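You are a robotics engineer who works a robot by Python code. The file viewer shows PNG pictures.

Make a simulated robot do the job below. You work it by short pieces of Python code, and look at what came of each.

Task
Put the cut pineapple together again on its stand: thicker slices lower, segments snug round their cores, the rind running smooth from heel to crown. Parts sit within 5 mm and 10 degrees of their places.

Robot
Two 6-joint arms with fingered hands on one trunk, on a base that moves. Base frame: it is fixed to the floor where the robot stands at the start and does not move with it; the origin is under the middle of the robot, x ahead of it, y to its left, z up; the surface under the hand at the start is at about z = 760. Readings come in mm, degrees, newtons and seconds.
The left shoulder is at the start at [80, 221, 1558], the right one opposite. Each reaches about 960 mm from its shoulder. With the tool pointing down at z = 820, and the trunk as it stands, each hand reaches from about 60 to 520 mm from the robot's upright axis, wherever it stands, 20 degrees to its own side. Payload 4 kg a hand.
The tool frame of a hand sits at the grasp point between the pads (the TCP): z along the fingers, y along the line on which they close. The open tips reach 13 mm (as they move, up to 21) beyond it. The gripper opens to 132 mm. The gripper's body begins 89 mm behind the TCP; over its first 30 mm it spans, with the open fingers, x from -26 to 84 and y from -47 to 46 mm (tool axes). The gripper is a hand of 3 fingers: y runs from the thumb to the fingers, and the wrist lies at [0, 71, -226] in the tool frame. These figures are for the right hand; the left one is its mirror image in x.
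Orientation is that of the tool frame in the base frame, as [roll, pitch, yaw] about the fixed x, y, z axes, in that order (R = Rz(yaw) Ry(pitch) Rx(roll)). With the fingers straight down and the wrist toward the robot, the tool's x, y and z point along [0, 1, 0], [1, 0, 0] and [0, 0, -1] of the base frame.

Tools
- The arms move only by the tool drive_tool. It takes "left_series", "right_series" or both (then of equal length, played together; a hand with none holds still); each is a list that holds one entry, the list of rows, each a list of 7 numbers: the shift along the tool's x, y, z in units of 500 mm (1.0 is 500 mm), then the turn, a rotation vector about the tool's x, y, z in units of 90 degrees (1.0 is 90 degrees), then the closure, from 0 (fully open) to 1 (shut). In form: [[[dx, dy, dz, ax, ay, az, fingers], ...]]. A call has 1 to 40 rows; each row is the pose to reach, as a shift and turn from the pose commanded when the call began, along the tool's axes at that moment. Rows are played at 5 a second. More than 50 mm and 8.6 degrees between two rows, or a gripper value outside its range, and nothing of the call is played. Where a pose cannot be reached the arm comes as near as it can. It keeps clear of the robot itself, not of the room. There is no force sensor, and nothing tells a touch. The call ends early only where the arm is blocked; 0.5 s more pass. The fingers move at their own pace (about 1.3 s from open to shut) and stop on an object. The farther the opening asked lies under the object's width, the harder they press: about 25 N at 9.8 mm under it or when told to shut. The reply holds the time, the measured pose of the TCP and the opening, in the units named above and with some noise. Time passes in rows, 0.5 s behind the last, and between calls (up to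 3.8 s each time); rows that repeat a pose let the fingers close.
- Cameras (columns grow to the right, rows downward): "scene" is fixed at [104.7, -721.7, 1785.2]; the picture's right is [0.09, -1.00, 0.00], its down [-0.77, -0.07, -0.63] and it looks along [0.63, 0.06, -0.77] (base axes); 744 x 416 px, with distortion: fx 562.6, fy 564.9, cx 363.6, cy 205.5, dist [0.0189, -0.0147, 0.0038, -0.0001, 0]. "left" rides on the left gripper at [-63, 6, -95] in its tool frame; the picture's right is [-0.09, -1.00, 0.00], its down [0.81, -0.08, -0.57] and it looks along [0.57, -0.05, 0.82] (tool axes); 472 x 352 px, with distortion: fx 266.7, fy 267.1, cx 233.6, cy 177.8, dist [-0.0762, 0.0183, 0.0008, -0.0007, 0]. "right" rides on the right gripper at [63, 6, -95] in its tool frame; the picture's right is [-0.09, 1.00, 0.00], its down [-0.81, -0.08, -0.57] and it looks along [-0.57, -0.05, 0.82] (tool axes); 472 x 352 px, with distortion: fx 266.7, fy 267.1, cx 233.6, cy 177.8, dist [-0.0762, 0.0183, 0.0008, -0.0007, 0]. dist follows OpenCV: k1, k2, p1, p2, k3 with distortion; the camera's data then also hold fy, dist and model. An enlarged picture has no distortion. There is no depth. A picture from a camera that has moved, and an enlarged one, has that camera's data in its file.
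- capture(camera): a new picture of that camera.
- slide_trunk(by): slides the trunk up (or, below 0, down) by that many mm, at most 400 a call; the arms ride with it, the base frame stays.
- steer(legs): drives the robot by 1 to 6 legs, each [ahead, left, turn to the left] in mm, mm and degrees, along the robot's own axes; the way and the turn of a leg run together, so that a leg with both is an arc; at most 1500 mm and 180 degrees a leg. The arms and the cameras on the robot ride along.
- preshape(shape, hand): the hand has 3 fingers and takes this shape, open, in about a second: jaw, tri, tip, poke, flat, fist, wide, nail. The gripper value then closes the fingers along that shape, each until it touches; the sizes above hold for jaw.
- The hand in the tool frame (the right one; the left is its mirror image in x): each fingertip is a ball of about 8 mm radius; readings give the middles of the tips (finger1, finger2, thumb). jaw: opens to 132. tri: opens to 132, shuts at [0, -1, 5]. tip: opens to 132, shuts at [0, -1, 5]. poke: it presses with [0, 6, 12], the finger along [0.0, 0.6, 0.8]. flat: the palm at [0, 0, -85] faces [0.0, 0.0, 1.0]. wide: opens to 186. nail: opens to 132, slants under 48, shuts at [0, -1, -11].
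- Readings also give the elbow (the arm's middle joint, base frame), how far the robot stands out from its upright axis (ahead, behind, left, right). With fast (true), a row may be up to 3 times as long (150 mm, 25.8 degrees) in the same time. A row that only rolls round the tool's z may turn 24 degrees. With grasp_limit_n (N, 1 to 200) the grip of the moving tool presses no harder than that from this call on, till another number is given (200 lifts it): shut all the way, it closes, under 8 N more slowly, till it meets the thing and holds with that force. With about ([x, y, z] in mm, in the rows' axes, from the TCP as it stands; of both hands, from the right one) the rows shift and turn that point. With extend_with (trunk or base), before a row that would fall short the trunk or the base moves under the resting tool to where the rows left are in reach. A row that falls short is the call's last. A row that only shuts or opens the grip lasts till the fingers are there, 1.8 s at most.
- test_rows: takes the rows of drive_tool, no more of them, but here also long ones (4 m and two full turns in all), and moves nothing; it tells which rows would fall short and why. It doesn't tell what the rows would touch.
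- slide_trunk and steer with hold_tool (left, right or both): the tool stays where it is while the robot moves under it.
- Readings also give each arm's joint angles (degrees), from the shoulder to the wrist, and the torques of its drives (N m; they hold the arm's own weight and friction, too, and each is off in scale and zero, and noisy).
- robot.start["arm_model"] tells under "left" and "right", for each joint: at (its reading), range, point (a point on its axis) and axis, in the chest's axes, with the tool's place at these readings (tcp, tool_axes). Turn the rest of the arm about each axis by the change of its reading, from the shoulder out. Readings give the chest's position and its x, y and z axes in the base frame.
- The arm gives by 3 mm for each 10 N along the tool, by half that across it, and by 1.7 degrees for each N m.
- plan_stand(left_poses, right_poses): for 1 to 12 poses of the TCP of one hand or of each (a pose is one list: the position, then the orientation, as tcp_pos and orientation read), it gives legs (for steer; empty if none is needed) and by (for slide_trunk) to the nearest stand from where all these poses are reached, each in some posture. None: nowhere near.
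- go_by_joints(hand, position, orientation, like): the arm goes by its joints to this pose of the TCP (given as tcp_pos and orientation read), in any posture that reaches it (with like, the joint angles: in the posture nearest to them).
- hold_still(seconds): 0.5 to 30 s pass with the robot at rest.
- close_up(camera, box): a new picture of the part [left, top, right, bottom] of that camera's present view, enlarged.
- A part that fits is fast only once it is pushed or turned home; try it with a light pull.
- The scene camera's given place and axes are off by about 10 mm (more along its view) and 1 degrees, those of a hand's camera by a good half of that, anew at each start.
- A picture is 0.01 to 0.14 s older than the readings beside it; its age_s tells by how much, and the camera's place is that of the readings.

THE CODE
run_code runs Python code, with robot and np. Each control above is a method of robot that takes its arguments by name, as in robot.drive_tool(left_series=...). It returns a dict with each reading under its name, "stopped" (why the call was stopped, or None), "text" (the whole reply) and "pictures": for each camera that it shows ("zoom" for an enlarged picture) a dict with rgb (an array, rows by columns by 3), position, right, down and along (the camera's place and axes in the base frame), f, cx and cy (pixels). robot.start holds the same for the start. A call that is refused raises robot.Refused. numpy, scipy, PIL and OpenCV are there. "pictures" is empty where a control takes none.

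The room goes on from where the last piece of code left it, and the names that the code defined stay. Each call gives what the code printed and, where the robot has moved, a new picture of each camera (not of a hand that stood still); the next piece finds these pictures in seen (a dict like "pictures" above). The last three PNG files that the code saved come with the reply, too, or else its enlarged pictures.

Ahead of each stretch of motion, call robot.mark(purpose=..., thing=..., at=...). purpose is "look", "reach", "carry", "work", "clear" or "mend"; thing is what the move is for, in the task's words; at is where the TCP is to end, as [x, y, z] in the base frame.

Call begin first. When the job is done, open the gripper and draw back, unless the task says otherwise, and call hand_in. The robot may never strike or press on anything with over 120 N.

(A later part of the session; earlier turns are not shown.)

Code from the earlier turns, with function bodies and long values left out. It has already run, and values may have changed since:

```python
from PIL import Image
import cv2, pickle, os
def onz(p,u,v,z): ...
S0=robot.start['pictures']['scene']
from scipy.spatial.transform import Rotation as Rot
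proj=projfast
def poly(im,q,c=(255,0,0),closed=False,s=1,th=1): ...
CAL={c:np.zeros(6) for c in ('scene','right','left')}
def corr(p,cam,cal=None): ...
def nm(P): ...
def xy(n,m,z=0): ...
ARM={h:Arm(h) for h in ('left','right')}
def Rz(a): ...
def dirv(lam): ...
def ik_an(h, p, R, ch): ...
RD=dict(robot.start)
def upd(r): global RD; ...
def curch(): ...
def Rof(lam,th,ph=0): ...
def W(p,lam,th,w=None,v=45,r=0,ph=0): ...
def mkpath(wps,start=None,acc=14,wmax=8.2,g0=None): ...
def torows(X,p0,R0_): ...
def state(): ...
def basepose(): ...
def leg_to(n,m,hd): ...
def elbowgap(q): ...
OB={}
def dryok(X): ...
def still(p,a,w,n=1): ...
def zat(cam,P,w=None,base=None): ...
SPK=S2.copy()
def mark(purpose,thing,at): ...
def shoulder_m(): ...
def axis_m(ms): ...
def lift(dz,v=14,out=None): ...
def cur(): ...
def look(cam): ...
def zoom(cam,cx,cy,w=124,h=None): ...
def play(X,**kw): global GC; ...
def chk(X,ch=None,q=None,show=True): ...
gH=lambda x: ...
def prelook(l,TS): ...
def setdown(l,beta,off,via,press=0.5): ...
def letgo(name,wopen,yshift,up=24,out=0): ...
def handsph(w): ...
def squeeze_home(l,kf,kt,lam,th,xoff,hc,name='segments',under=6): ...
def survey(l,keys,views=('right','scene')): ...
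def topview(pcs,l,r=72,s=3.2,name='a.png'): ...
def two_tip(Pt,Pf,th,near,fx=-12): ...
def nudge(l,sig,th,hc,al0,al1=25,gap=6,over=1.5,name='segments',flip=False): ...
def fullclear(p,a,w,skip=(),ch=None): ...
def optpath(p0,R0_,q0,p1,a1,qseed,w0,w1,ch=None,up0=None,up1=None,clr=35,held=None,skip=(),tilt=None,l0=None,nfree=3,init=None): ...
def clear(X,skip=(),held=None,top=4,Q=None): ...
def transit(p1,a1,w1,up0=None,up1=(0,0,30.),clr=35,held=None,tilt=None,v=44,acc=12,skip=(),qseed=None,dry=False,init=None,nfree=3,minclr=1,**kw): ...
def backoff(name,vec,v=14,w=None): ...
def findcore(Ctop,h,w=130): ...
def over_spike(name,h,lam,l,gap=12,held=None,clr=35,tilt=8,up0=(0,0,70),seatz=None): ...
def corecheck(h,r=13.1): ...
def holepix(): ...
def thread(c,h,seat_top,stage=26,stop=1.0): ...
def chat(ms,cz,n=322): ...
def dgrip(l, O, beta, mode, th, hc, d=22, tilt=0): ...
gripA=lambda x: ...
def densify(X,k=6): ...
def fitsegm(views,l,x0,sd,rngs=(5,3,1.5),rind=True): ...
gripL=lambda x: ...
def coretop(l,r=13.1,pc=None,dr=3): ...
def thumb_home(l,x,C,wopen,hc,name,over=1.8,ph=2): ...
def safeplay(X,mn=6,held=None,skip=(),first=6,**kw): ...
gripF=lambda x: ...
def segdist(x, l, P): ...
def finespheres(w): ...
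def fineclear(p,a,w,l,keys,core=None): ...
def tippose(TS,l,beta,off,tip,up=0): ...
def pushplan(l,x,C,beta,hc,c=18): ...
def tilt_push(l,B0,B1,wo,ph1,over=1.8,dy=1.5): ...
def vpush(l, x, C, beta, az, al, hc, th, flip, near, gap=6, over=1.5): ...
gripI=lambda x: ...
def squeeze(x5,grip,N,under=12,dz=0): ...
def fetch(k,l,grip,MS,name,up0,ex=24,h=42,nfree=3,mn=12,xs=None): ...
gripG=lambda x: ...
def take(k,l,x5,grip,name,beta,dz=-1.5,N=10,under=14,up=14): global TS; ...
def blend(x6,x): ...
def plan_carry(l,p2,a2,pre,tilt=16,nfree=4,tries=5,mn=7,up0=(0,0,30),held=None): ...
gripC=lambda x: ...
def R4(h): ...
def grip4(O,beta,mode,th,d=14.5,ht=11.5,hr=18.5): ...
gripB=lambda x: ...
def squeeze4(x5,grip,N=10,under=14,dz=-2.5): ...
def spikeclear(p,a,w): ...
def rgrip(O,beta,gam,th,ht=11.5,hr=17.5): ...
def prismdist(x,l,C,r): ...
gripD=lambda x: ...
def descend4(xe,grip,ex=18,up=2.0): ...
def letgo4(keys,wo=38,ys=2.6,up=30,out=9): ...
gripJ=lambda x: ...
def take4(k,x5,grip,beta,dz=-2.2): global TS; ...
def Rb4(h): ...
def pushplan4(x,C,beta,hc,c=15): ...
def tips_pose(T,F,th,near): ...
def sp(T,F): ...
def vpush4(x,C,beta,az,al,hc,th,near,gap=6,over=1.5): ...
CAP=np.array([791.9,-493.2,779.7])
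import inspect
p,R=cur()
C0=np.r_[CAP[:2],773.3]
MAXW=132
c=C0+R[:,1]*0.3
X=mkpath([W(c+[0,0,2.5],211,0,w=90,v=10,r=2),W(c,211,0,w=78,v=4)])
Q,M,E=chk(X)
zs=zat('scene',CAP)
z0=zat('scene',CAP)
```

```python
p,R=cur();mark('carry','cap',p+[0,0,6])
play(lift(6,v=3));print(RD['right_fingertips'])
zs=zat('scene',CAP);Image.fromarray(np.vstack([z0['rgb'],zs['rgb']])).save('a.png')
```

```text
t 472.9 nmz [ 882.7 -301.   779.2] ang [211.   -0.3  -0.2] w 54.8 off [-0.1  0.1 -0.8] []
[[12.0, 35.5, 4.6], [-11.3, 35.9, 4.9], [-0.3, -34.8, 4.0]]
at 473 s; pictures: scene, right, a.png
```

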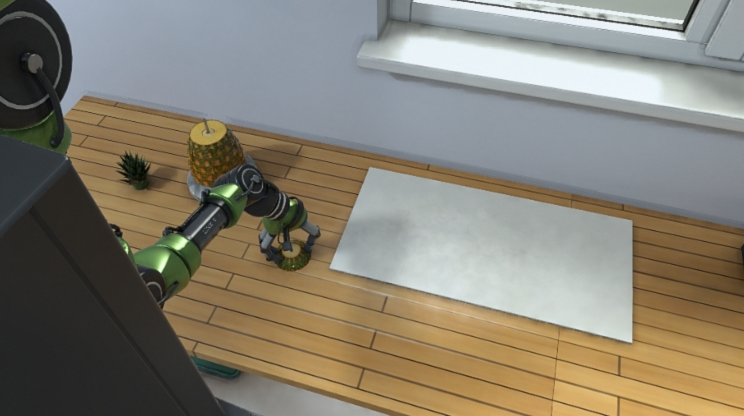

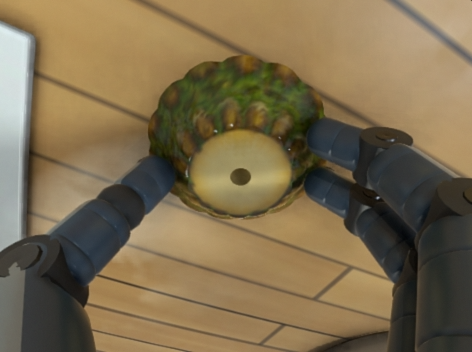

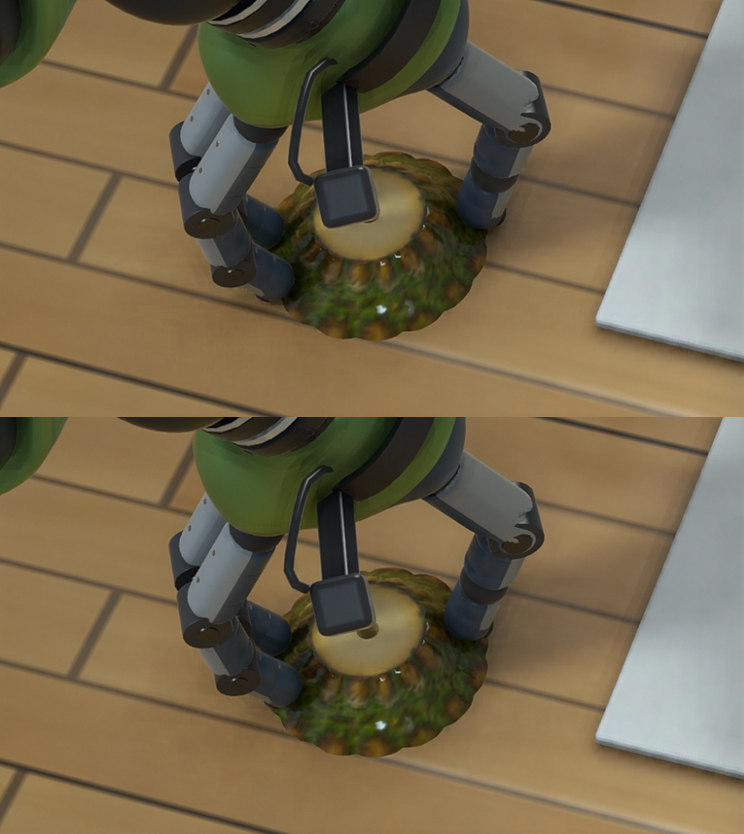

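```python
b=look('scene')
z1=zoom('scene',250,360,200);z2=zoom('scene',420,380,200)
Image.fromarray(np.vstack([z1['rgb'],z2['rgb']])).save('a.png')
rl=robot.capture(camera='left');Image.fromarray(cv2.resize(rl['pictures']['left']['rgb'],None,fx=2,fy=2)).save('b.png')
print({k:v for k,v in RD.items() if k not in('text','pictures')})
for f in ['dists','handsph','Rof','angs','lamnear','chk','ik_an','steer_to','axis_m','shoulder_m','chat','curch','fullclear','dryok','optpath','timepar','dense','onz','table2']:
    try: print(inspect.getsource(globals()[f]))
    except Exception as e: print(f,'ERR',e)
```

```text
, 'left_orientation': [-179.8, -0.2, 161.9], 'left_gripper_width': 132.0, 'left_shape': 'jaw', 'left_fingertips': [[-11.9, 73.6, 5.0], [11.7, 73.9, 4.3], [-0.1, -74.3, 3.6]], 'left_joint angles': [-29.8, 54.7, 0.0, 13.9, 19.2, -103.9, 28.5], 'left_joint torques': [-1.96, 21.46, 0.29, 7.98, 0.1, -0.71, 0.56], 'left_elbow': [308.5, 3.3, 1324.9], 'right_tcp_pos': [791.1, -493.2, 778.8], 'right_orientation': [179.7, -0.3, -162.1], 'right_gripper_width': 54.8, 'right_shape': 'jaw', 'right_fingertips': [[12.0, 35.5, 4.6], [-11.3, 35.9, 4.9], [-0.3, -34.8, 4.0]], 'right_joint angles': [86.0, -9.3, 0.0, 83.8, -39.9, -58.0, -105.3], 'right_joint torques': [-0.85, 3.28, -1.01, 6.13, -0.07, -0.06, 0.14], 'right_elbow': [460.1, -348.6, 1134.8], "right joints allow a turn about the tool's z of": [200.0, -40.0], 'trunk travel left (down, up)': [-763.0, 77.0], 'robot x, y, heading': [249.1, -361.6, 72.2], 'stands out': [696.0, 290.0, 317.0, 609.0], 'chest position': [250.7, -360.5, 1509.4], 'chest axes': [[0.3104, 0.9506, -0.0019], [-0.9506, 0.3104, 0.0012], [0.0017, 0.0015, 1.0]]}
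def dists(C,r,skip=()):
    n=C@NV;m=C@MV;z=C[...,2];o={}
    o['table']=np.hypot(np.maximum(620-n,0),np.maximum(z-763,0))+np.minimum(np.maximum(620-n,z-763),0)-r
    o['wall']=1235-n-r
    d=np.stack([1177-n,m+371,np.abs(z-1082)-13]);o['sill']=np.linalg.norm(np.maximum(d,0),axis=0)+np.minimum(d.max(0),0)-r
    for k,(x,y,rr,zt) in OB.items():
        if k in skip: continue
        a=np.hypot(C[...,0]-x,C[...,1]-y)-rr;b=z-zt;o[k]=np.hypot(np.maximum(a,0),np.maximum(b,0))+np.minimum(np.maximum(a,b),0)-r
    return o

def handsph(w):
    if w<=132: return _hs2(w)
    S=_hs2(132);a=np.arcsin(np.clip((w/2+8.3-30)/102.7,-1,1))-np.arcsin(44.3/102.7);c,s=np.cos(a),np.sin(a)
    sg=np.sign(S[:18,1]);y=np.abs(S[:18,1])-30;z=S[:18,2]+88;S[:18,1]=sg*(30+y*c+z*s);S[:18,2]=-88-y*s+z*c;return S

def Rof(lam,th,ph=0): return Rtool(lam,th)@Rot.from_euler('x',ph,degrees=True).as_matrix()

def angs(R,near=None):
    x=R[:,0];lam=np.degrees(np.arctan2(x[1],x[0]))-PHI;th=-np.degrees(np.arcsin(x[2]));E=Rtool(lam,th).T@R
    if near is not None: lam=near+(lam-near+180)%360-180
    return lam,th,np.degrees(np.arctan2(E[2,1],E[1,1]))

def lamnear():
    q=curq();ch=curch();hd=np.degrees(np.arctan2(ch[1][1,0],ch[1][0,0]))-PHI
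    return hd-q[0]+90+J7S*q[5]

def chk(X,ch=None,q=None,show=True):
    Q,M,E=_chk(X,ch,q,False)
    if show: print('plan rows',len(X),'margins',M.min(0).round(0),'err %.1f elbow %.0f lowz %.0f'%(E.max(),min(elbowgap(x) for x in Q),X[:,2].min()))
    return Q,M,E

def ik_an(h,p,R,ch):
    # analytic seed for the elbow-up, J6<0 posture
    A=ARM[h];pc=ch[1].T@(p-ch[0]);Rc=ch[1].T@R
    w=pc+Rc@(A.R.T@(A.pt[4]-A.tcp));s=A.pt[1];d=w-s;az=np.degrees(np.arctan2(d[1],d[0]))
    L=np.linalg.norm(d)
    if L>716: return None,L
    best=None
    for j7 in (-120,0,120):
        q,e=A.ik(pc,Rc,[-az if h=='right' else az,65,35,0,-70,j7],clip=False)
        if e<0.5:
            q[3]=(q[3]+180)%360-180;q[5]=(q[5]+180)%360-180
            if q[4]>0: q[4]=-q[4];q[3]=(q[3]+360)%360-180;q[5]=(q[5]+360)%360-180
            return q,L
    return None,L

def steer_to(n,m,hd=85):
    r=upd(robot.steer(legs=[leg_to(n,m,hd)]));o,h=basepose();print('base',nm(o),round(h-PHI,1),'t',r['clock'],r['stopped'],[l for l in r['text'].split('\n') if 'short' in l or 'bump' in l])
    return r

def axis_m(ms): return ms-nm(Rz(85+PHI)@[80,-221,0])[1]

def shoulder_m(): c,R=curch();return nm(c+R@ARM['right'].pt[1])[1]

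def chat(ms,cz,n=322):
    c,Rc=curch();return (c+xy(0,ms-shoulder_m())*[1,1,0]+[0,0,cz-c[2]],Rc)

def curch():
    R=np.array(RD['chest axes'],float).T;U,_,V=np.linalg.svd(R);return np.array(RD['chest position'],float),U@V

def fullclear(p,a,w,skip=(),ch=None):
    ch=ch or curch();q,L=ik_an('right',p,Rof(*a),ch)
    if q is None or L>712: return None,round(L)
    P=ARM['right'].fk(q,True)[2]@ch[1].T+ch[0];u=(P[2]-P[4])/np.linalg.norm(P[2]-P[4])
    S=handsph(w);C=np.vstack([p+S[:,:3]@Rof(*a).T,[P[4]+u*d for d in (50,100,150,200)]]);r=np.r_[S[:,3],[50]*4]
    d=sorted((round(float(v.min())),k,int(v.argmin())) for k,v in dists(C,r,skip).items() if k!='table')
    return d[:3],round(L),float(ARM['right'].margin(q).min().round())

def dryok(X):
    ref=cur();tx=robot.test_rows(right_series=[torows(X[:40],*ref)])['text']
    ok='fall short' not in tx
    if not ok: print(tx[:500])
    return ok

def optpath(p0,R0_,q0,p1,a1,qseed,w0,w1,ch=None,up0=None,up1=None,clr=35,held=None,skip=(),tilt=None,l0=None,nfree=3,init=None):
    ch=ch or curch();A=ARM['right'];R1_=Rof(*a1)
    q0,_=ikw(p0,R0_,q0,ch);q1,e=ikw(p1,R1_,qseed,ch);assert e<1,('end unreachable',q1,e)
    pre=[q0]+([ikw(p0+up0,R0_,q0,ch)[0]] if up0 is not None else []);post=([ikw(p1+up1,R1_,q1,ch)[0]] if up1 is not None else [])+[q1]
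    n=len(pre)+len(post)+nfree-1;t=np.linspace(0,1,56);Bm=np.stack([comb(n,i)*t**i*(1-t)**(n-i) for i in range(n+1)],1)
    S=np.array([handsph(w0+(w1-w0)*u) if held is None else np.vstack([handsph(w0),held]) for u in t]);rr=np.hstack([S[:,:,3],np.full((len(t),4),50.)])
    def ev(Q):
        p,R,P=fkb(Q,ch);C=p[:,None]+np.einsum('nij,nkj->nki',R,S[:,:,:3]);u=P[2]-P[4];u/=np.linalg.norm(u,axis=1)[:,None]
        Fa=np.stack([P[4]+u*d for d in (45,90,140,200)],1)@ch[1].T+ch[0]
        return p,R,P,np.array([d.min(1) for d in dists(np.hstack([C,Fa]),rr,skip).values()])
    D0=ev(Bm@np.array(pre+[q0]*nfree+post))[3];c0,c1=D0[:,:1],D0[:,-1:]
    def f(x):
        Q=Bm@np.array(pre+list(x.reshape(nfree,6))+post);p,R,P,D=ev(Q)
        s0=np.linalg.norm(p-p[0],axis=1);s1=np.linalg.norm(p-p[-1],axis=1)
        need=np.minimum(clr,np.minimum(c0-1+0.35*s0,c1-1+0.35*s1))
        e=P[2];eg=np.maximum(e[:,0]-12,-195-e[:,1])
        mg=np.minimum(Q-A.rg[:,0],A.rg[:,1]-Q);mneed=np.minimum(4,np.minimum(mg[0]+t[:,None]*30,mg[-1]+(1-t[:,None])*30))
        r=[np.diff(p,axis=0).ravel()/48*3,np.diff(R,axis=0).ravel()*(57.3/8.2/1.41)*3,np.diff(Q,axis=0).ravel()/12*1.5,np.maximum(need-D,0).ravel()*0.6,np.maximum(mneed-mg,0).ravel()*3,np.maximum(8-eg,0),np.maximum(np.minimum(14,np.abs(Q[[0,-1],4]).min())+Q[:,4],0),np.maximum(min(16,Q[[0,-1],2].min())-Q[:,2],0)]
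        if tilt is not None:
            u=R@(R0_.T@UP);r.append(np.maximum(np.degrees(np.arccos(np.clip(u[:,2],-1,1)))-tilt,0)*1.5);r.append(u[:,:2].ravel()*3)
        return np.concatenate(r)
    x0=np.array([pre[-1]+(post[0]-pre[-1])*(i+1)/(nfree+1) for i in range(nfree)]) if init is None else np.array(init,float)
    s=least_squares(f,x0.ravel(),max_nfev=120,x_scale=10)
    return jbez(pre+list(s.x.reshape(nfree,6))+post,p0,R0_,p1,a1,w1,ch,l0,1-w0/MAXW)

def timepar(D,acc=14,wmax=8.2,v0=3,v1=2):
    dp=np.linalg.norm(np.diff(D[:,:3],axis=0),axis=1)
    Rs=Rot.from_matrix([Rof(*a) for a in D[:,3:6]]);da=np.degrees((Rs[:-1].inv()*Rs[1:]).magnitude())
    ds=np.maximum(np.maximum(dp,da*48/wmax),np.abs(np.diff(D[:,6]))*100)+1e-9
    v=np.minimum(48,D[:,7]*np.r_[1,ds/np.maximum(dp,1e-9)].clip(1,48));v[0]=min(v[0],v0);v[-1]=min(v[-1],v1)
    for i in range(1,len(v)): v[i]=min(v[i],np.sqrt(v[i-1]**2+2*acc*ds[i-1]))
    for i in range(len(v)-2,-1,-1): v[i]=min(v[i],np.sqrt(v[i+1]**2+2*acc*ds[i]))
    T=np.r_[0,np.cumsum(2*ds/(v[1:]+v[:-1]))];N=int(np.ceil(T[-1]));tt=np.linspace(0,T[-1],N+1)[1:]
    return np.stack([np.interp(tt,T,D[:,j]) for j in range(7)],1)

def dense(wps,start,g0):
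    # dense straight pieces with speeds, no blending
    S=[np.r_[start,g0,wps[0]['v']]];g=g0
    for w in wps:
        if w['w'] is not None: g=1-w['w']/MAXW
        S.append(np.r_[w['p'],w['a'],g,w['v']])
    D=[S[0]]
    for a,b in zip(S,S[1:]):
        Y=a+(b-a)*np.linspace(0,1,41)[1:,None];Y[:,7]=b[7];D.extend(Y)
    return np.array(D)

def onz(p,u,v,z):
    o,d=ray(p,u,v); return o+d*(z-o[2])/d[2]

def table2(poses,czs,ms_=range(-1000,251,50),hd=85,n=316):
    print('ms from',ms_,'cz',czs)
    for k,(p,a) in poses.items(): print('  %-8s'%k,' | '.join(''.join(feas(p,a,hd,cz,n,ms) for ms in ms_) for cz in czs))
at 473 s; pictures: a.png, b.png
```

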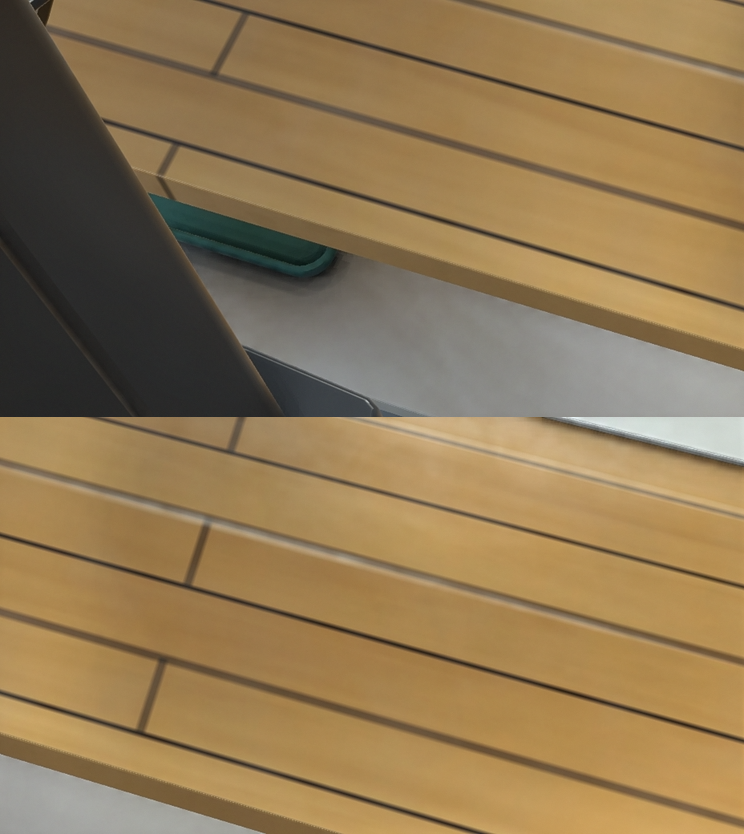

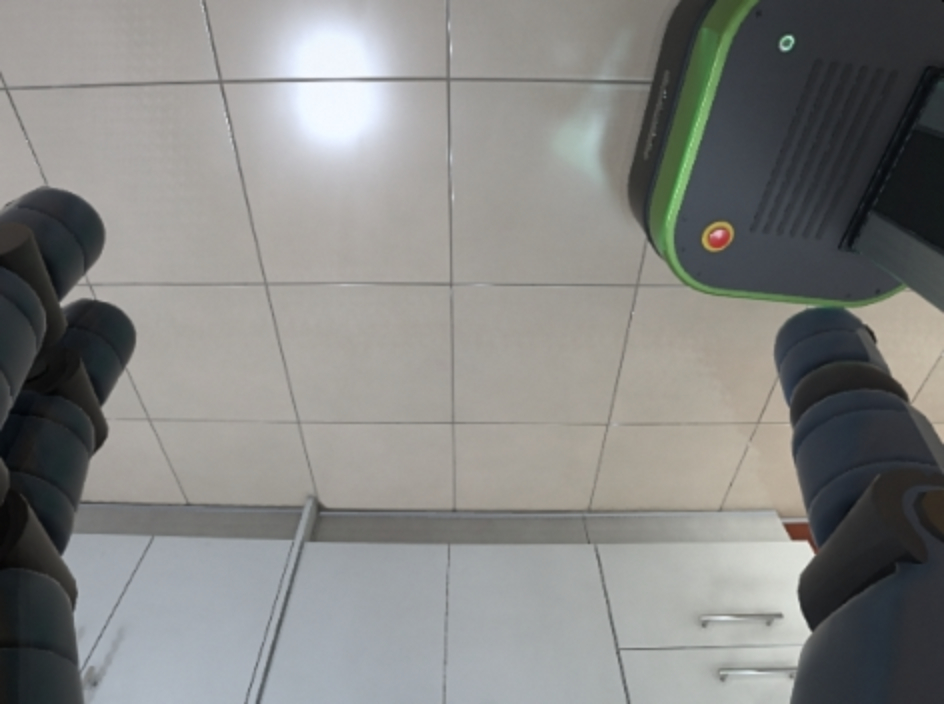

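```python
A=ARM['right'];print(A.rg,A.pt,A.tcp,A.R)
print(RD['left_tcp_pos'],nm(RD['left_tcp_pos']),basepose(),nm(basepose()[0]))
c_,Rc_=curch();print('shoulder',nm(c_+Rc_@A.pt[1]))
pc=corr(z1,'scene')
for uv in [(135,168),(400,243),(742,343)]: print(nm(onz(pc,*uv,760.6)))
```

```text
[[-107.  107.]
 [ -66.  124.]
 [   2.  147.]
 [-164.  164.]
 [-115.  115.]
 [-172.  172.]] [[  74.1 -219.3  104.2]
 [  74.5 -219.4    0.6]
 [ 339.9 -219.6 -267. ]
 [ 437.2 -219.7 -329.8]
 [ 663.1 -219.7 -385.1]
 [ 618.4 -219.8 -439. ]] [ 593.7 -220.  -611.1] [[ 0.  1.  0.]
 [ 1.  0. -0.]
 [-0.  0. -1.]]
[511.7, 139.1, 936.3] [467.  251.3 936.3] (array([ 248.1, -362.7]), np.float64(71.91662175770308)) [ 323.7 -297.2]
shoulder [ 550.8 -239.4 1509.6]
[ 619.1 -179.7  760.6]
[ 620.7 -332.   760.6]
[ 621.2 -517.2  760.6]
at 473 s; pictures: none, as the robot has not moved
```

```python
def allik(p,R,ch):
    A=ARM['right'];pc=ch[1].T@(p-ch[0]);Rc=ch[1].T@R
    w=pc+Rc@(A.R.T@(A.pt[4]-A.tcp));d=w-A.pt[1];L=np.linalg.norm(d);az=np.degrees(np.arctan2(d[1],d[0]));out=[]
    if L>712: return out
    for j1,j2 in ((-az,65),((-az+360)%360-180,120)):
      for j4,j5,j6 in ((0,-70,0),(60,-70,120),(-60,-70,-120)):
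        q,e=A.ik(pc,Rc,[j1,j2,50,j4,j5,j6],clip=False)
        if e<0.5:
            q=(q+180)%360-180
            if q[2]<0: continue
            for qq in (q,(q+[0,0,0,180,-2*q[4],180]+180)%360-180):
                if not any(np.abs(qq-o).max()<1 for o in out): out.append(qq)
            break
    return out
def hpose(flip,al,be): return [270+al,0,90-be] if flip=='F' else [90+al,0,-90+be]
def code(p,a,ch):
    s=[(min(A.margin(q).min(),elbowgap(q)+4),q) for q in allik(p,Rof(*a),ch)];s=[x for x in s if x[0]>3]
    if not s: return '.'
    neg=[x for x in s if x[1][4]<0];b=max(neg or s,key=lambda x:x[0])
    return (str(min(9,int(b[0]//4))) if neg else 'abcdefghij'[min(9,int(b[0]//4))])
mp=-200
print('pick: shoulder m - pick m from -500..300 step 100; cz 1510 1410 1310')
for flip in 'FT':
    for al in (-60,-45,-30,-15,0,15,30,45,60):
        print(flip,'%4d'%al,' | '.join(''.join(code(xy(612,mp,770),hpose(flip,al,10),chat(mp+d,cz)) for d in range(-500,301,100)) for cz in (1510,1410,1310,1210)))
print('place: ms -550..250')
for flip in 'FT':
    for al in (-60,-45,-30,-15,0,15,30,45,60,75,90):
        print(flip,'%4d'%al,' | '.join(''.join(code(SPK+[0,0,945]-dirv(al)*22,hpose(flip,al,10),chat(ms,cz)) for ms in range(-550,251,100)) for cz in (1510,1410,1310,1210)))
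```

```text
pick: shoulder m - pick m from -500..300 step 100; cz 1510 1410 1310
F  -60 ......... | ......... | ......... | .........
F  -45 ......... | ......... | ......... | .........
F  -30 ......... | ......1.. | ......... | .........
F  -15 ......... | ......0.. | ......... | .........
F    0 ......... | ......... | ......... | .........
F   15 ......... | ....0.... | ......... | 320......
F   30 ......... | ....1.... | 331...... | 653......
F   45 ......... | ..1...... | 763...... | 995......
F   60 ......... | .54...... | 567...... | 677......
T  -60 ....11... | ...211... | ......... | .........
T  -45 ....2.0.. | ..42211.. | .2....... | .........
T  -30 ...43.5.. | ..432.3.. | .2....... | 1........
T  -15 ...63.... | ..541.... | .21...... | 1........
T    0 ...74f... | .7652b... | 5321..... | 2........
T   15 ..983.... | 89764.... | 7543..... | 321......
T   30 .8975.... | 99172.... | 9874..... | 5431.....
T   45 .965..... | 9797..... | 9986..... | 8643.....
T   60 7996..... | 9981..... | 9974..... | 8532.....
place: ms -550..250
F  -60 ......362 | ....13662 | ...036962 | ...358962
F  -45 .....474. | ...24784. | ..247994. | ..469874.
F  -30 ....573b. | ..36885b. | ..689961. | .6898651.
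F  -15 ...662... | ..7974... | .89996b.. | 8998652..
F    0 ..641...1 | .8762.... | 99984.... | 99965....
F   15 ..2b.1... | 653c.1... | 8861b1... | 998531...
F   30 .a.b3.... | 2c.d3.... | 42.23.... | 98.53....
F   45 ..151.... | .b361.... | .d561.... | .5761....
F   60 ..640.... | 24740.... | 47840.... | 99840....
F   75 ......... | 6873..... | 8973..... | 9973.....
F   90 ......... | ..41..... | 99631.... | 99631....
T  -60 ....78951 | ...335651 | ..1.01351 | .......21
T  -45 ...89983. | ..545783. | .4212453. | .1....23.
T  -30 ..999961. | .7668961. | .4334551. | 31..1221.
T  -15 .999983.. | .889983.. | 6555543.. | 3222211..
T    0 .99995... | 999985... | 767643... | 433311...
T   15 999972... | 999872... | 987542... | 544211...
T   30 99994.... | 99994.... | 99754.... | 65422....
T   45 99962.... | 99962.... | 99762.... | 65432....
T   60 99951.... | 99951.... | 98751.... | 6532.....
T   75 99741.... | 99741.... | 97531.... | 532......
T   90 .9741.... | 98641.... | 7531..... | 420......
at 473 s; pictures: none, as the robot has not moved
```

```python
s0=robot.start['pictures'];print(s0.keys())
Image.fromarray(cv2.resize(s0['scene']['rgb'],None,fx=2,fy=2,interpolation=cv2.INTER_CUBIC)).save('a.png')
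Image.fromarray(np.hstack([cv2.resize(s0[k]['rgb'],None,fx=1.5,fy=1.5,interpolation=cv2.INTER_CUBIC) for k in ('left','right')])).save('b.png')
pc=corr(b,'scene')
for uv in [(83,95),(64,124)]: print(nm(onz(pc,*uv,760.6)))
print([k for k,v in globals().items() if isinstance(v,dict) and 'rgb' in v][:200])
```

```text
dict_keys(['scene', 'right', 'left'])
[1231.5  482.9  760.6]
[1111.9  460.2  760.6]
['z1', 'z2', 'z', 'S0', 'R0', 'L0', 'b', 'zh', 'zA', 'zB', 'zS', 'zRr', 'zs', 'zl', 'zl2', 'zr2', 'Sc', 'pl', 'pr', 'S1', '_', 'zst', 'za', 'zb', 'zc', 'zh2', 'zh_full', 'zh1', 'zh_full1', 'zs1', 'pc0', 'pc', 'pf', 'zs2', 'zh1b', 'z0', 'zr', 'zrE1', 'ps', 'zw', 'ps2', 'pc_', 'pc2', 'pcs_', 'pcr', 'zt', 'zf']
at 473 s; pictures: a.png, b.png
```

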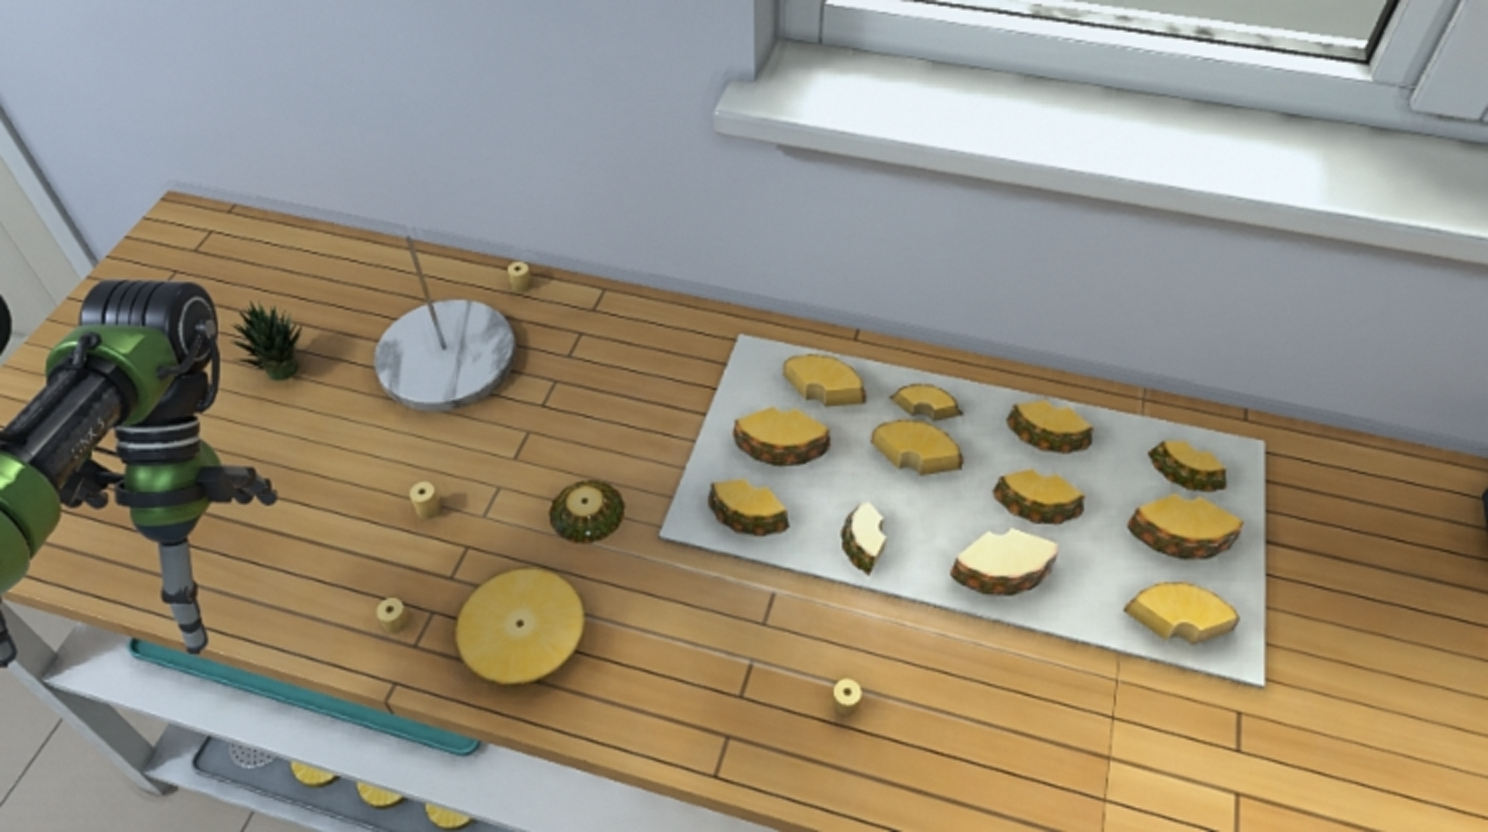

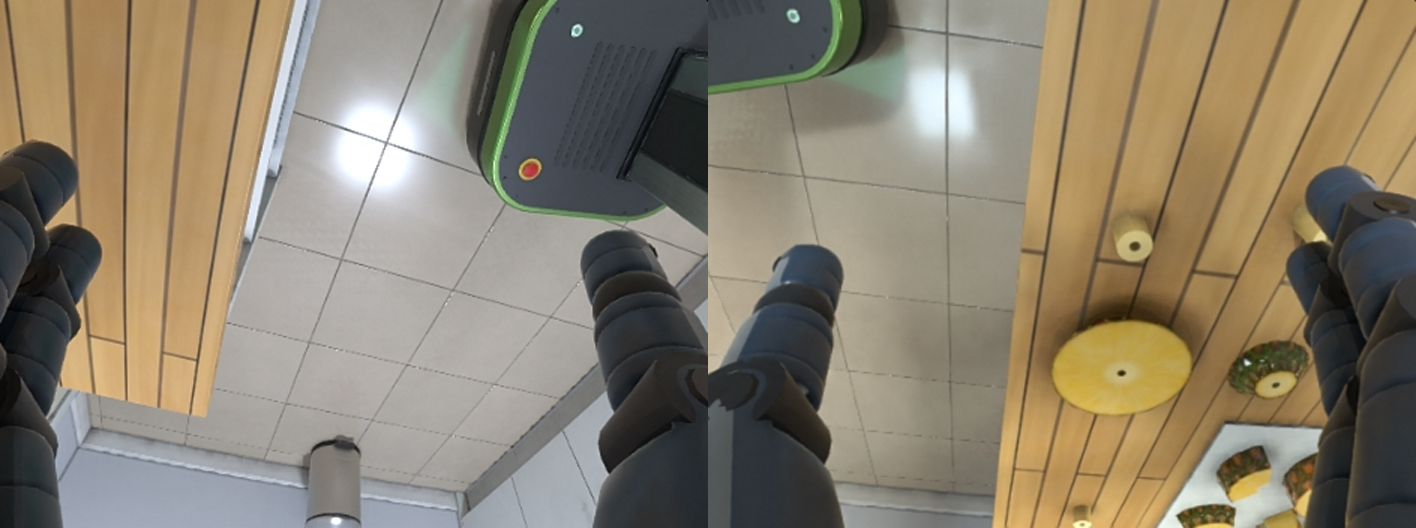

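```python
pc=corr(S0 if 'position' in S0 else s0['scene'],'scene');pc=corr(s0['scene'],'scene')
for uv in [(83,95.5),(50,131.5),(25,158.5),(1,185)]: print('scene left edge',nm(onz(pc,*uv,760.6)))
print(CAL.keys())
pl=corr(s0['left'],'left') if 'left' in CAL else s0['left']
for uv in [(207/1.5,417/1.5),(110/1.5,399/1.5),(250/1.5,130/1.5)]: print('left cam',nm(onz(pl,*uv,760.6)))
CN=xy(634.5,468,776)
print('ms -250..250 step 50; cz 1510 1450 1400')
for nme,P,lams in (('corner',CN,(200,215,230,245,260,308,128)),('mid0',xy(790,0,776),(200,215,230)),('mid150',xy(740,150,776),(200,215,230,245)),('mid300',xy(690,300,776),(200,215,230,245)),('stack',SPK+[0,0,975],(201,225,249)),('stackl',SPK+[0,0,922],(201,225,249))):
    for l in lams: print('%-7s %3d'%(nme,l),' | '.join(''.join(code(P,[l,0,0],chat(ms,cz)) for ms in range(-250,251,50)) for cz in (1510,1450,1400)))
```

```text
scene left edge [1229.5  481.5  760.6]
scene left edge [1076.2  478.6  760.6]
scene left edge [972.4 477.3 760.6]
scene left edge [879.  474.8 760.6]
dict_keys(['scene', 'right', 'left'])
left cam [615.2 480.5 760.6]
left cam [739.9 485.3 760.6]
left cam [626.6  92.6 760.6]
ms -250..250 step 50; cz 1510 1450 1400
corner  200 ......32111 | .....1..... | ....1......
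corner  215 ......43222 | .....21...0 | ....2......
corner  230 ......54443 | .....322222 | ....210...0
corner  245 .....766666 | ....6544344 | ....4322222
corner  260 .....988877 | ....8766636 | ...76544415
corner  308 ....9999664 | ...99999164 | ..999999664
corner  128 ......42111 | .....20.... | ....1......
mid0    200 44567863... | 22344663... | .0133563...
mid0    215 66764762... | 34532562... | 22411462...
mid0    230 88733751... | 663..551... | 452..551...
mid150  200 5333341.262 | 110112...62 | .....0...62
mid150  215 654553..161 | 22223....61 | 0.011....61
mid150  230 76667...14. | 44444....4. | 22232....4.
mid150  245 88894...330 | 6667....13. | 4455....03.
mid300  200 ...42222... | ..20....... | .1.........
mid300  215 ...44334... | ..211112... | .2.........
mid300  230 ...65553... | .6433332... | .3211112...
mid300  245 ..877772... | .7555551... | 64433331...
stack   201 334455421.. | 112334421.. | ..1123421..
stack   225 677875320.. | 455665320.. | 334455320..
stack   249 9875420.... | 776532..... | 665431.....
stackl  201 555675421.. | 334455421.. | 122334421..
stackl  225 889875320.. | 667875320.. | 455675320..
stackl  249 9986431.... | 9875420.... | 776532.....
at 473 s; pictures: none, as the robot has not moved
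```

```python
def marg(p,a,ch):
    q,L=ik_an('right',np.array(p,float),Rof(*a),ch)
    if q is None or L>708: return -99
    return min(A.margin(q).min(),elbowgap(q)+4)
for lam in (205,215,225):
    print('lam',lam,'rows n=860..720, cols m=0..250; min margin over hold (-239..ms) | phase2, ms=40')
    for n1 in (860,820,780,740):
        s=''
        for m1 in range(0,251,50):
            P1=xy(n1,m1,776);h=min(marg(P1,[lam,0,0],chat(ms,1510)) for ms in (-239,-150,-60,0,40))
            g=min(marg(P1+(CN-P1)*t,[lam+(230-lam)*t,0,0],chat(40,1510)) for t in (.15,.3,.5,.75,1))
            s+=' %3d|%3d '%(h,g)
        print(n1,s)
q,L=ik_an('right',xy(740,150,776),Rof(215,0,0),chat(40,1510));print(q,A.margin(q),elbowgap(q))
q,L=ik_an('right',xy(800,150,776),Rof(215,0,0),chat(40,1510));print(q,A.margin(q),elbowgap(q))
```

```text
lam 205 rows n=860..720, cols m=0..250; min margin over hold (-239..ms) | phase2, ms=40
860   25| 19   25| 19   25| 19  -99| 19  -99| 20  -99| 20 
820   22| 11   21| 18   22| 18  -99| 18  -99| 19  -99| 19 
780   19| -7   18|  4   18| 15  -99| 17  -99| 17  -99| 17 
740   -6|-26   -6|-19   -6| -6    5| 16  -99| 16  -99| 15 
lam 215 rows n=860..720, cols m=0..250; min margin over hold (-239..ms) | phase2, ms=40
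860   25| 20   30| 20   30| 20  -99| 20  -99| 21  -99| 21 
820   26|  5   26| 17   26| 19  -99| 19  -99| 20  -99| 20 
780   13|-13   13| -2   13|  7   21| 19  -99| 19  -99| 19 
740  -14|-32  -13|-27  -14|-14   -3|  9  -99| 18  -99| 18 
lam 225 rows n=860..720, cols m=0..250; min margin over hold (-239..ms) | phase2, ms=40
860   24| 17   34| 21   35| 21  -99| 21  -99| 22  -99| 22 
820   24|  0   31| 11   31| 20   31| 21  -99| 21  -99| 21 
780    7|-20    8| -8    7|  0   13| 19  -99| 20  -99| 21 
740  -21|-35  -20|-34  -21|-22  -13|  0  -99| 19  -99| 20 
[ 36.6 -19.5  91.3 -39.  -84.4 -68.3] [ 70.4  46.5  55.7 125.   30.6 103.7] -7.938396937639141
[ 46.3 -13.3  86.5 -40.8 -79.6 -76.3] [ 60.7  52.7  60.5 123.2  35.4  95.7] 29.930878574279603
at 473 s; pictures: none, as the robot has not moved
```

```python
OB.pop('cap',None)
p,R=cur();ZS=776.3;a0=np.array([211.,0,0]);p0=np.r_[p[:2],ZS]
P1=xy(830,100,ZS)
X=np.vstack([still(p0+[0,0,1.2],a0,61,1),still(p0,a0,61,1),still(p0,a0,56,2),mkpath([W(p0+(P1-p0)*0.35,198,0,v=30),W(P1,203,0,v=30)],start=np.r_[p0,a0],acc=7,g0=1-56/MAXW)])
Q,M,E=chk(X);clear(X,Q=Q,skip=(),top=5)
# left hand: 180 mm to the robot's left, 30 back
Rl=Rot.from_euler('xyz',RD['left_orientation'],degrees=True).as_matrix();Rc_=curch()[1];dl=Rl.T@(Rc_@np.array([-40,185,0.]))
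u=np.clip((np.arange(len(X))-2)/(len(X)-5),0,1);u=u*u*(3-2*u)
LR=[[*map(float,dl*k/500),0,0,0,0] for k in u]
RR=torows(X,p,R);print(len(X),robot.test_rows(right_series=[RR],left_series=[LR])['text'][:600])
```

```text
plan rows 22 margins [ 22.  57.  40. 122.  22.  68.] err 0.0 elbow 59 lowz 776
   clear table:0@21/0 crown:54@21/21 stack:89@12/21 stand:90@14/14 stack2:95@12/21
22 left hand would fall short: row 8, 9, 10, 11, 12, 13, 14, 15, 16, 17, 18, 19, 20, 21, 22 (row 8: joint 5 at its end (1 is at the shoulder); short by 8.0 mm and 0.0 degrees; no clear posture reaches the last pose from here; it does with the base 450.0 mm ahead and 0.0 to the left; it does with the tool turned by [29.0, -9.0, 0.0] degrees about the base axes; with extend_with the robot looks for a place from which the rows are in reach)
left fingertips at the last pose, as now bent (base frame): [[355.0, 225.0, 933.0], [333.0, 232.0, 933.0], [298.0, 87.0, 934.0]]
right fingertips at the last pos
at 473 s; pictures: scene
```

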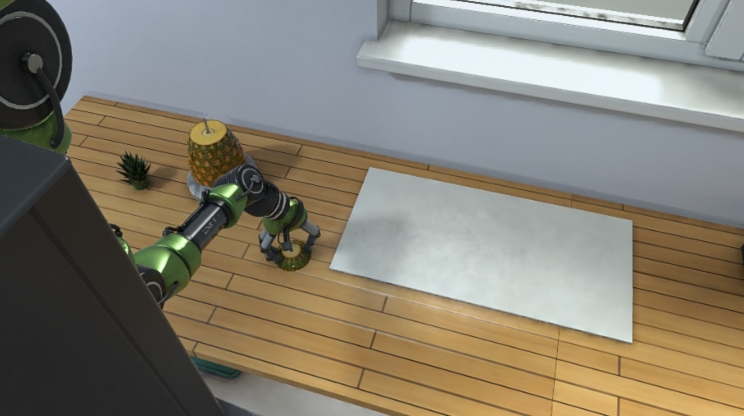

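```python
c_,Rc_=curch();SL=c_+Rc_@ARM['left'].pt[0];pL=np.array(RD['left_tcp_pos'],float)
LR=[]
for k in u:
    G=Rz(19*k);LR.append([*map(float,Rl.T@(SL+G@(pL-SL)-pL)/500),*map(float,Rot.from_matrix(Rl.T@G@Rl).as_rotvec()/(np.pi/2)),0.0])
print(nm(SL+Rz(19)@(pL-SL)))
tx=robot.test_rows(right_series=[RR],left_series=[LR])['text'];print(tx[:200])
assert 'fall short' not in tx
zpre=look('right')
mark('carry','cap',P1)
r=upd(robot.drive_tool(right_series=[RR],left_series=[LR]));GC=float(X[-1,6]);state();print(RD['right_fingertips'],nm(RD['left_tcp_pos']),RD['right_joint torques'])
```

```text
[300.3 342.6 936.3]
every row is in reach
left fingertips at the last pose, as now bent (base frame): [[379.0, 340.0, 933.0], [355.0, 339.0, 933.0], [369.0, 191.0, 934.0]]
right fingertips at the last pose, as now bent (
t 478.3 tcp [829.8 -90.8 776.5] nm [828.8  99.3] ang [203.    0.3   0.4] w 57.0 q [ 27.  21.  45. -32. -92. -48.] chest [ 323.4 -293.8 1510. ] stopped None
[[12.0, 35.5, 4.6], [-12.0, 36.8, 4.5], [-0.1, -36.8, 4.8]] [299.  343.7 936.9] [-1.65, 10.52, -1.3, 3.28, 0.63, 0.57, 0.2]
at 478 s; pictures: scene, right, left
```

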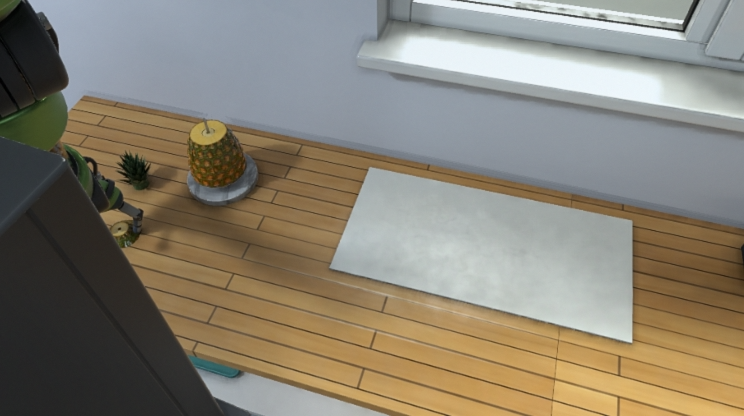

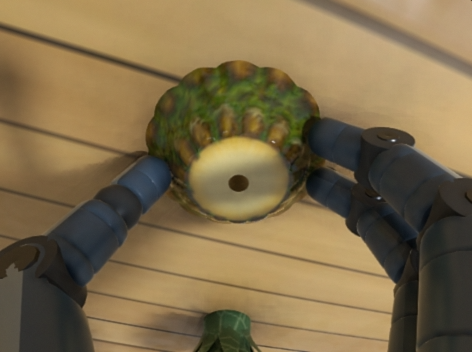

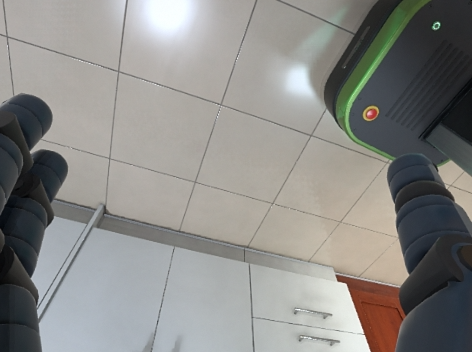

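```python
zcr=zoom('right',226,322,80,60);zcs=zoom('scene',134,171,70);zst2=zoom('scene',218,160,170)
Image.fromarray(zcr['rgb']).save('a.png');Image.fromarray(zcs['rgb']).save('b.png');Image.fromarray(zst2['rgb']).save('c.png')
```

```text
at 478 s; pictures: a.png, b.png, c.png
```

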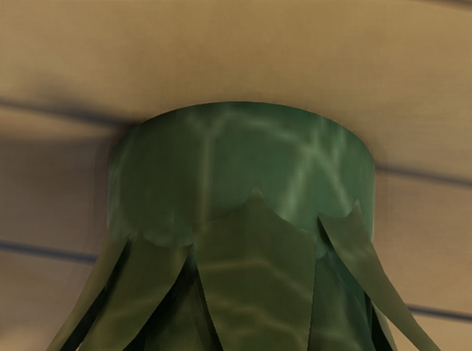

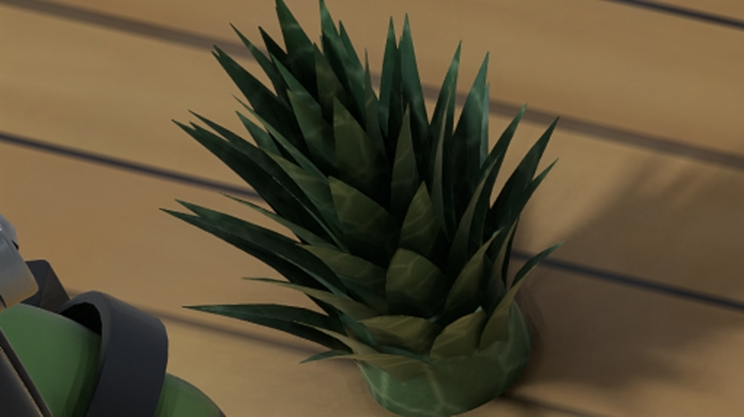

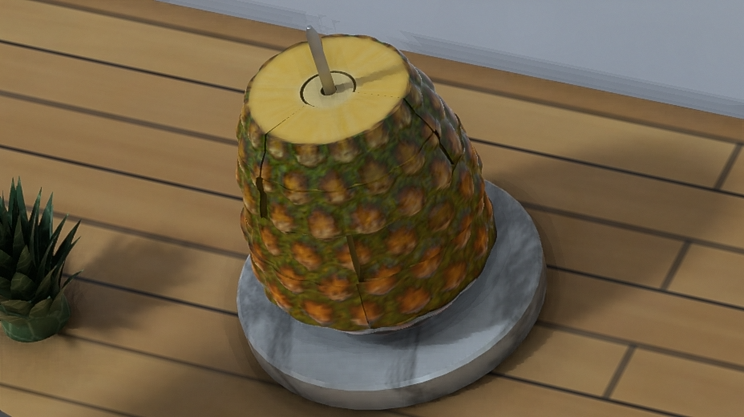

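```python
leg=leg_to(323,axis_m(42),85);print(leg)
mark('carry','cap',xy(634.5,460,ZS))
r=upd(robot.steer(legs=[leg],hold_tool='right'));print(r['stopped'],[l for l in r['text'].split('\n') if 'short' in l or 'bump' in l]);state();print(shoulder_m(),RD['right_fingertips'],nm(RD['left_tcp_pos']))
```

```text
[277.7, 23.8, 0.01]
None []
t 484.4 tcp [830.7 -86.4 776.6] nm [828.7 103.8] ang [203.    0.3  -0.2] w 57.1 q [ 59. -12.  86. -40. -79. -77.] chest [ 324.7  -11.8 1509.9] stopped None
43.30087145574855 [[12.4, 37.2, 5.0], [-12.3, 38.0, 5.0], [0.3, -35.7, 3.8]] [299.9 624.9 937. ]
at 484 s; pictures: scene, right, left
```

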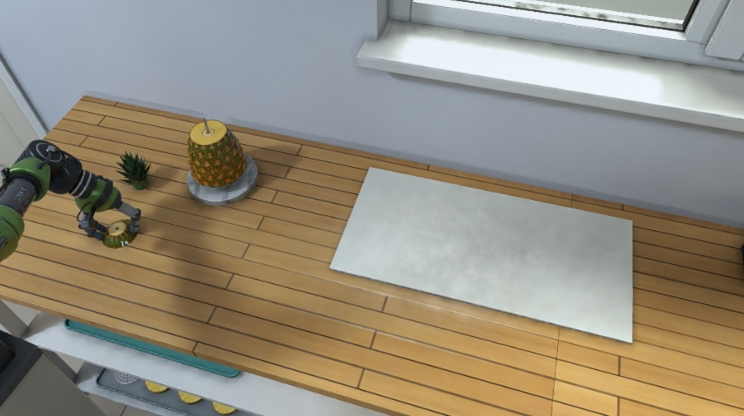

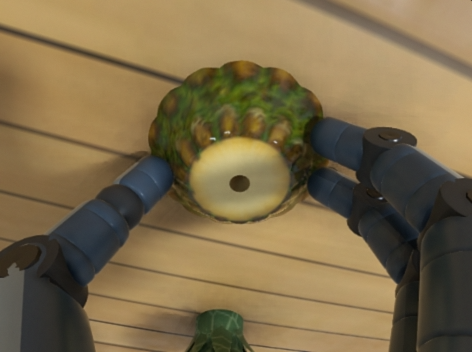

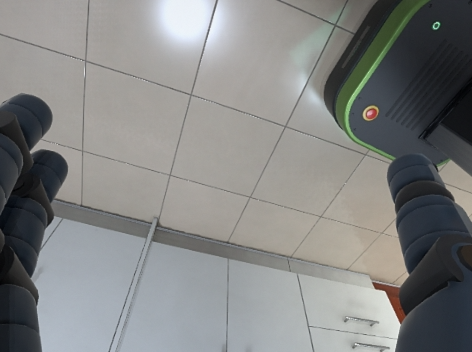

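```python
p,R=cur();P2=xy(662,428,ZS)
X=mkpath([W(p+(P2-p)*0.4,212,0,v=28),W(P2,220,0,v=28)],acc=7)
Q,M,E=chk(X);c=clear(X,Q=Q,skip=(),top=5);assert E.max()<1 and dryok(X)
play(X);print(RD['right_fingertips'])
pr=corr(look('right'),'right');im=cv2.resize(pr['rgb'],None,fx=2.5,fy=2.5,interpolation=cv2.INTER_CUBIC)
poly(im,proj(pr,[xy(620,m,760.6) for m in np.linspace(330,475,30)]+[xy(n,475,760.6) for n in np.linspace(620,850,40)]),(255,0,0),s=2.5)
Image.fromarray(im).save('a.png')
```

```text
plan rows 17 margins [ 50.  54.  51. 124.  17.  96.] err 0.1 elbow 39 lowz 776
   clear table:0@16/0 crown:58@0/21 stand:134@0/16 stack:150@0/16 stack2:157@0/16
t 488.2 nmz [662.1 428.3 777. ] ang [219.8   0.    0.1] w 56.6 off [0.1 0.3 0.7] []
[[11.9, 36.7, 4.9], [-11.9, 37.2, 4.9], [0.2, -37.1, 4.8]]
at 488 s; pictures: scene, right, a.png
```

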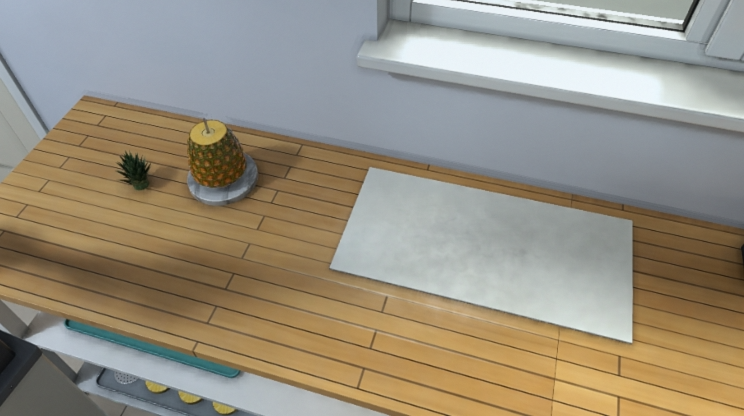

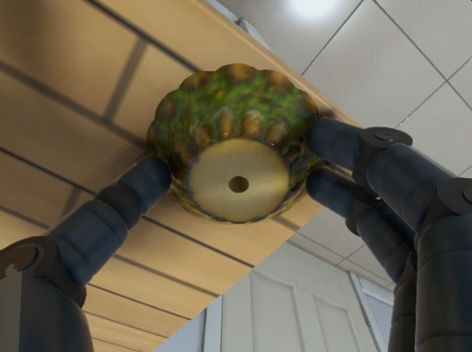

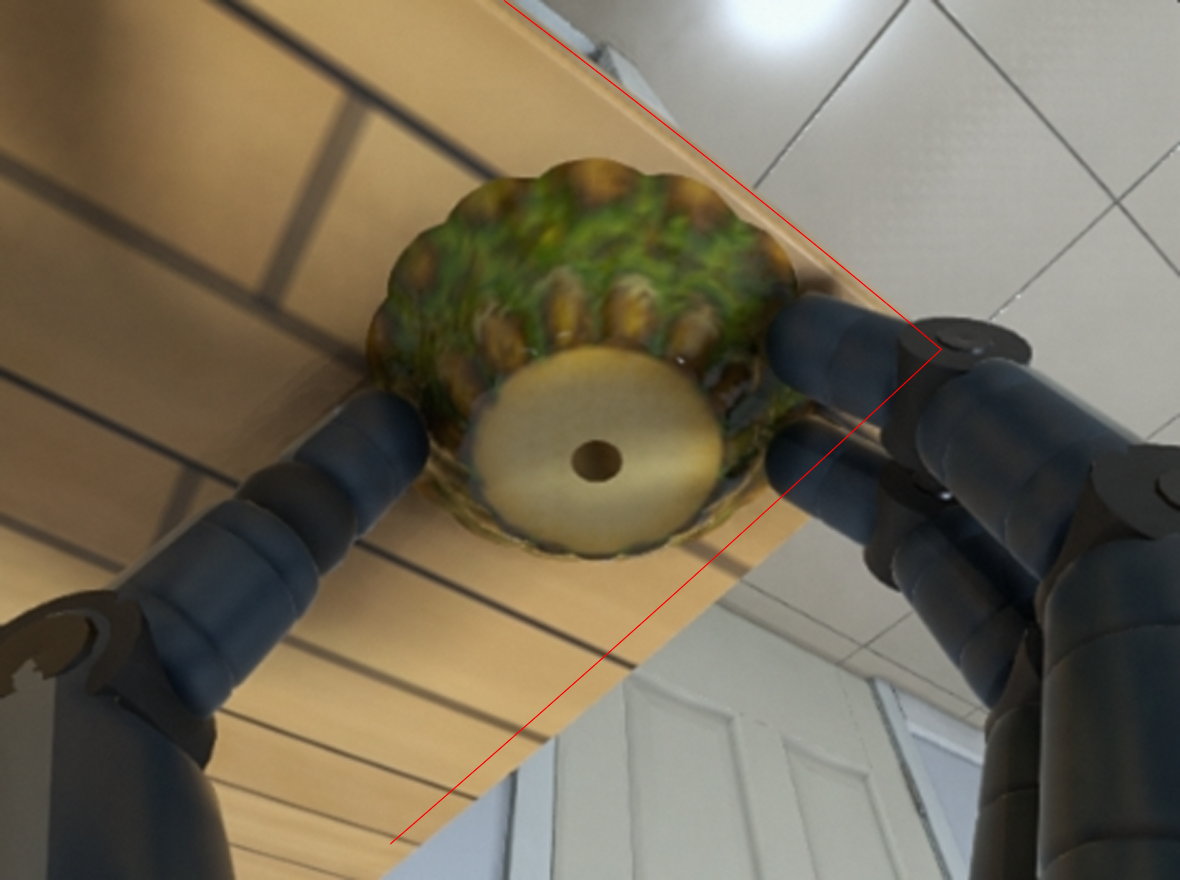

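```python
for uv in [(485,0),(640,115),(745,195),(850,290)]: print('front top?',nm(onz(pr,(uv[0]+.5)/2.5-.5,(uv[1]+.5)/2.5-.5,760.6)))
for uv in [(808,520),(715,602),(636,666),(553,738),(476,799),(420,845)]: print('left',nm(onz(pr,(uv[0]+.5)/2.5-.5,(uv[1]+.5)/2.5-.5,760.6)))
print('cap',nm(onz(pr,597/2.5-.3,461/2.5-.3,779.7)))
ze=corr(zoom('right',280,70,100),'right');im=ze['rgb'].copy()
for n_,col in ((620,(255,0,0)),(622,(0,255,0))): poly(im,proj(ze,[xy(n_,m,760.6) for m in (400,420)]),col)
Image.fromarray(cv2.resize(im,None,fx=2,fy=2)).save('a.png')
```

```text
front top? [621.4 381.6 760.6]
front top? [621.1 407.7 760.6]
front top? [620.8 428.1 760.6]
front top? [622.1 453.2 760.6]
left [662.6 484.3 760.6]
left [692.8 484.7 760.6]
left [722.1 484.  760.6]
left [761.5 484.7 760.6]
left [804.8 483.9 760.6]
left [844.7 484.  760.6]
cap [664.5 430.5 779.7]
at 488 s; pictures: a.png
```

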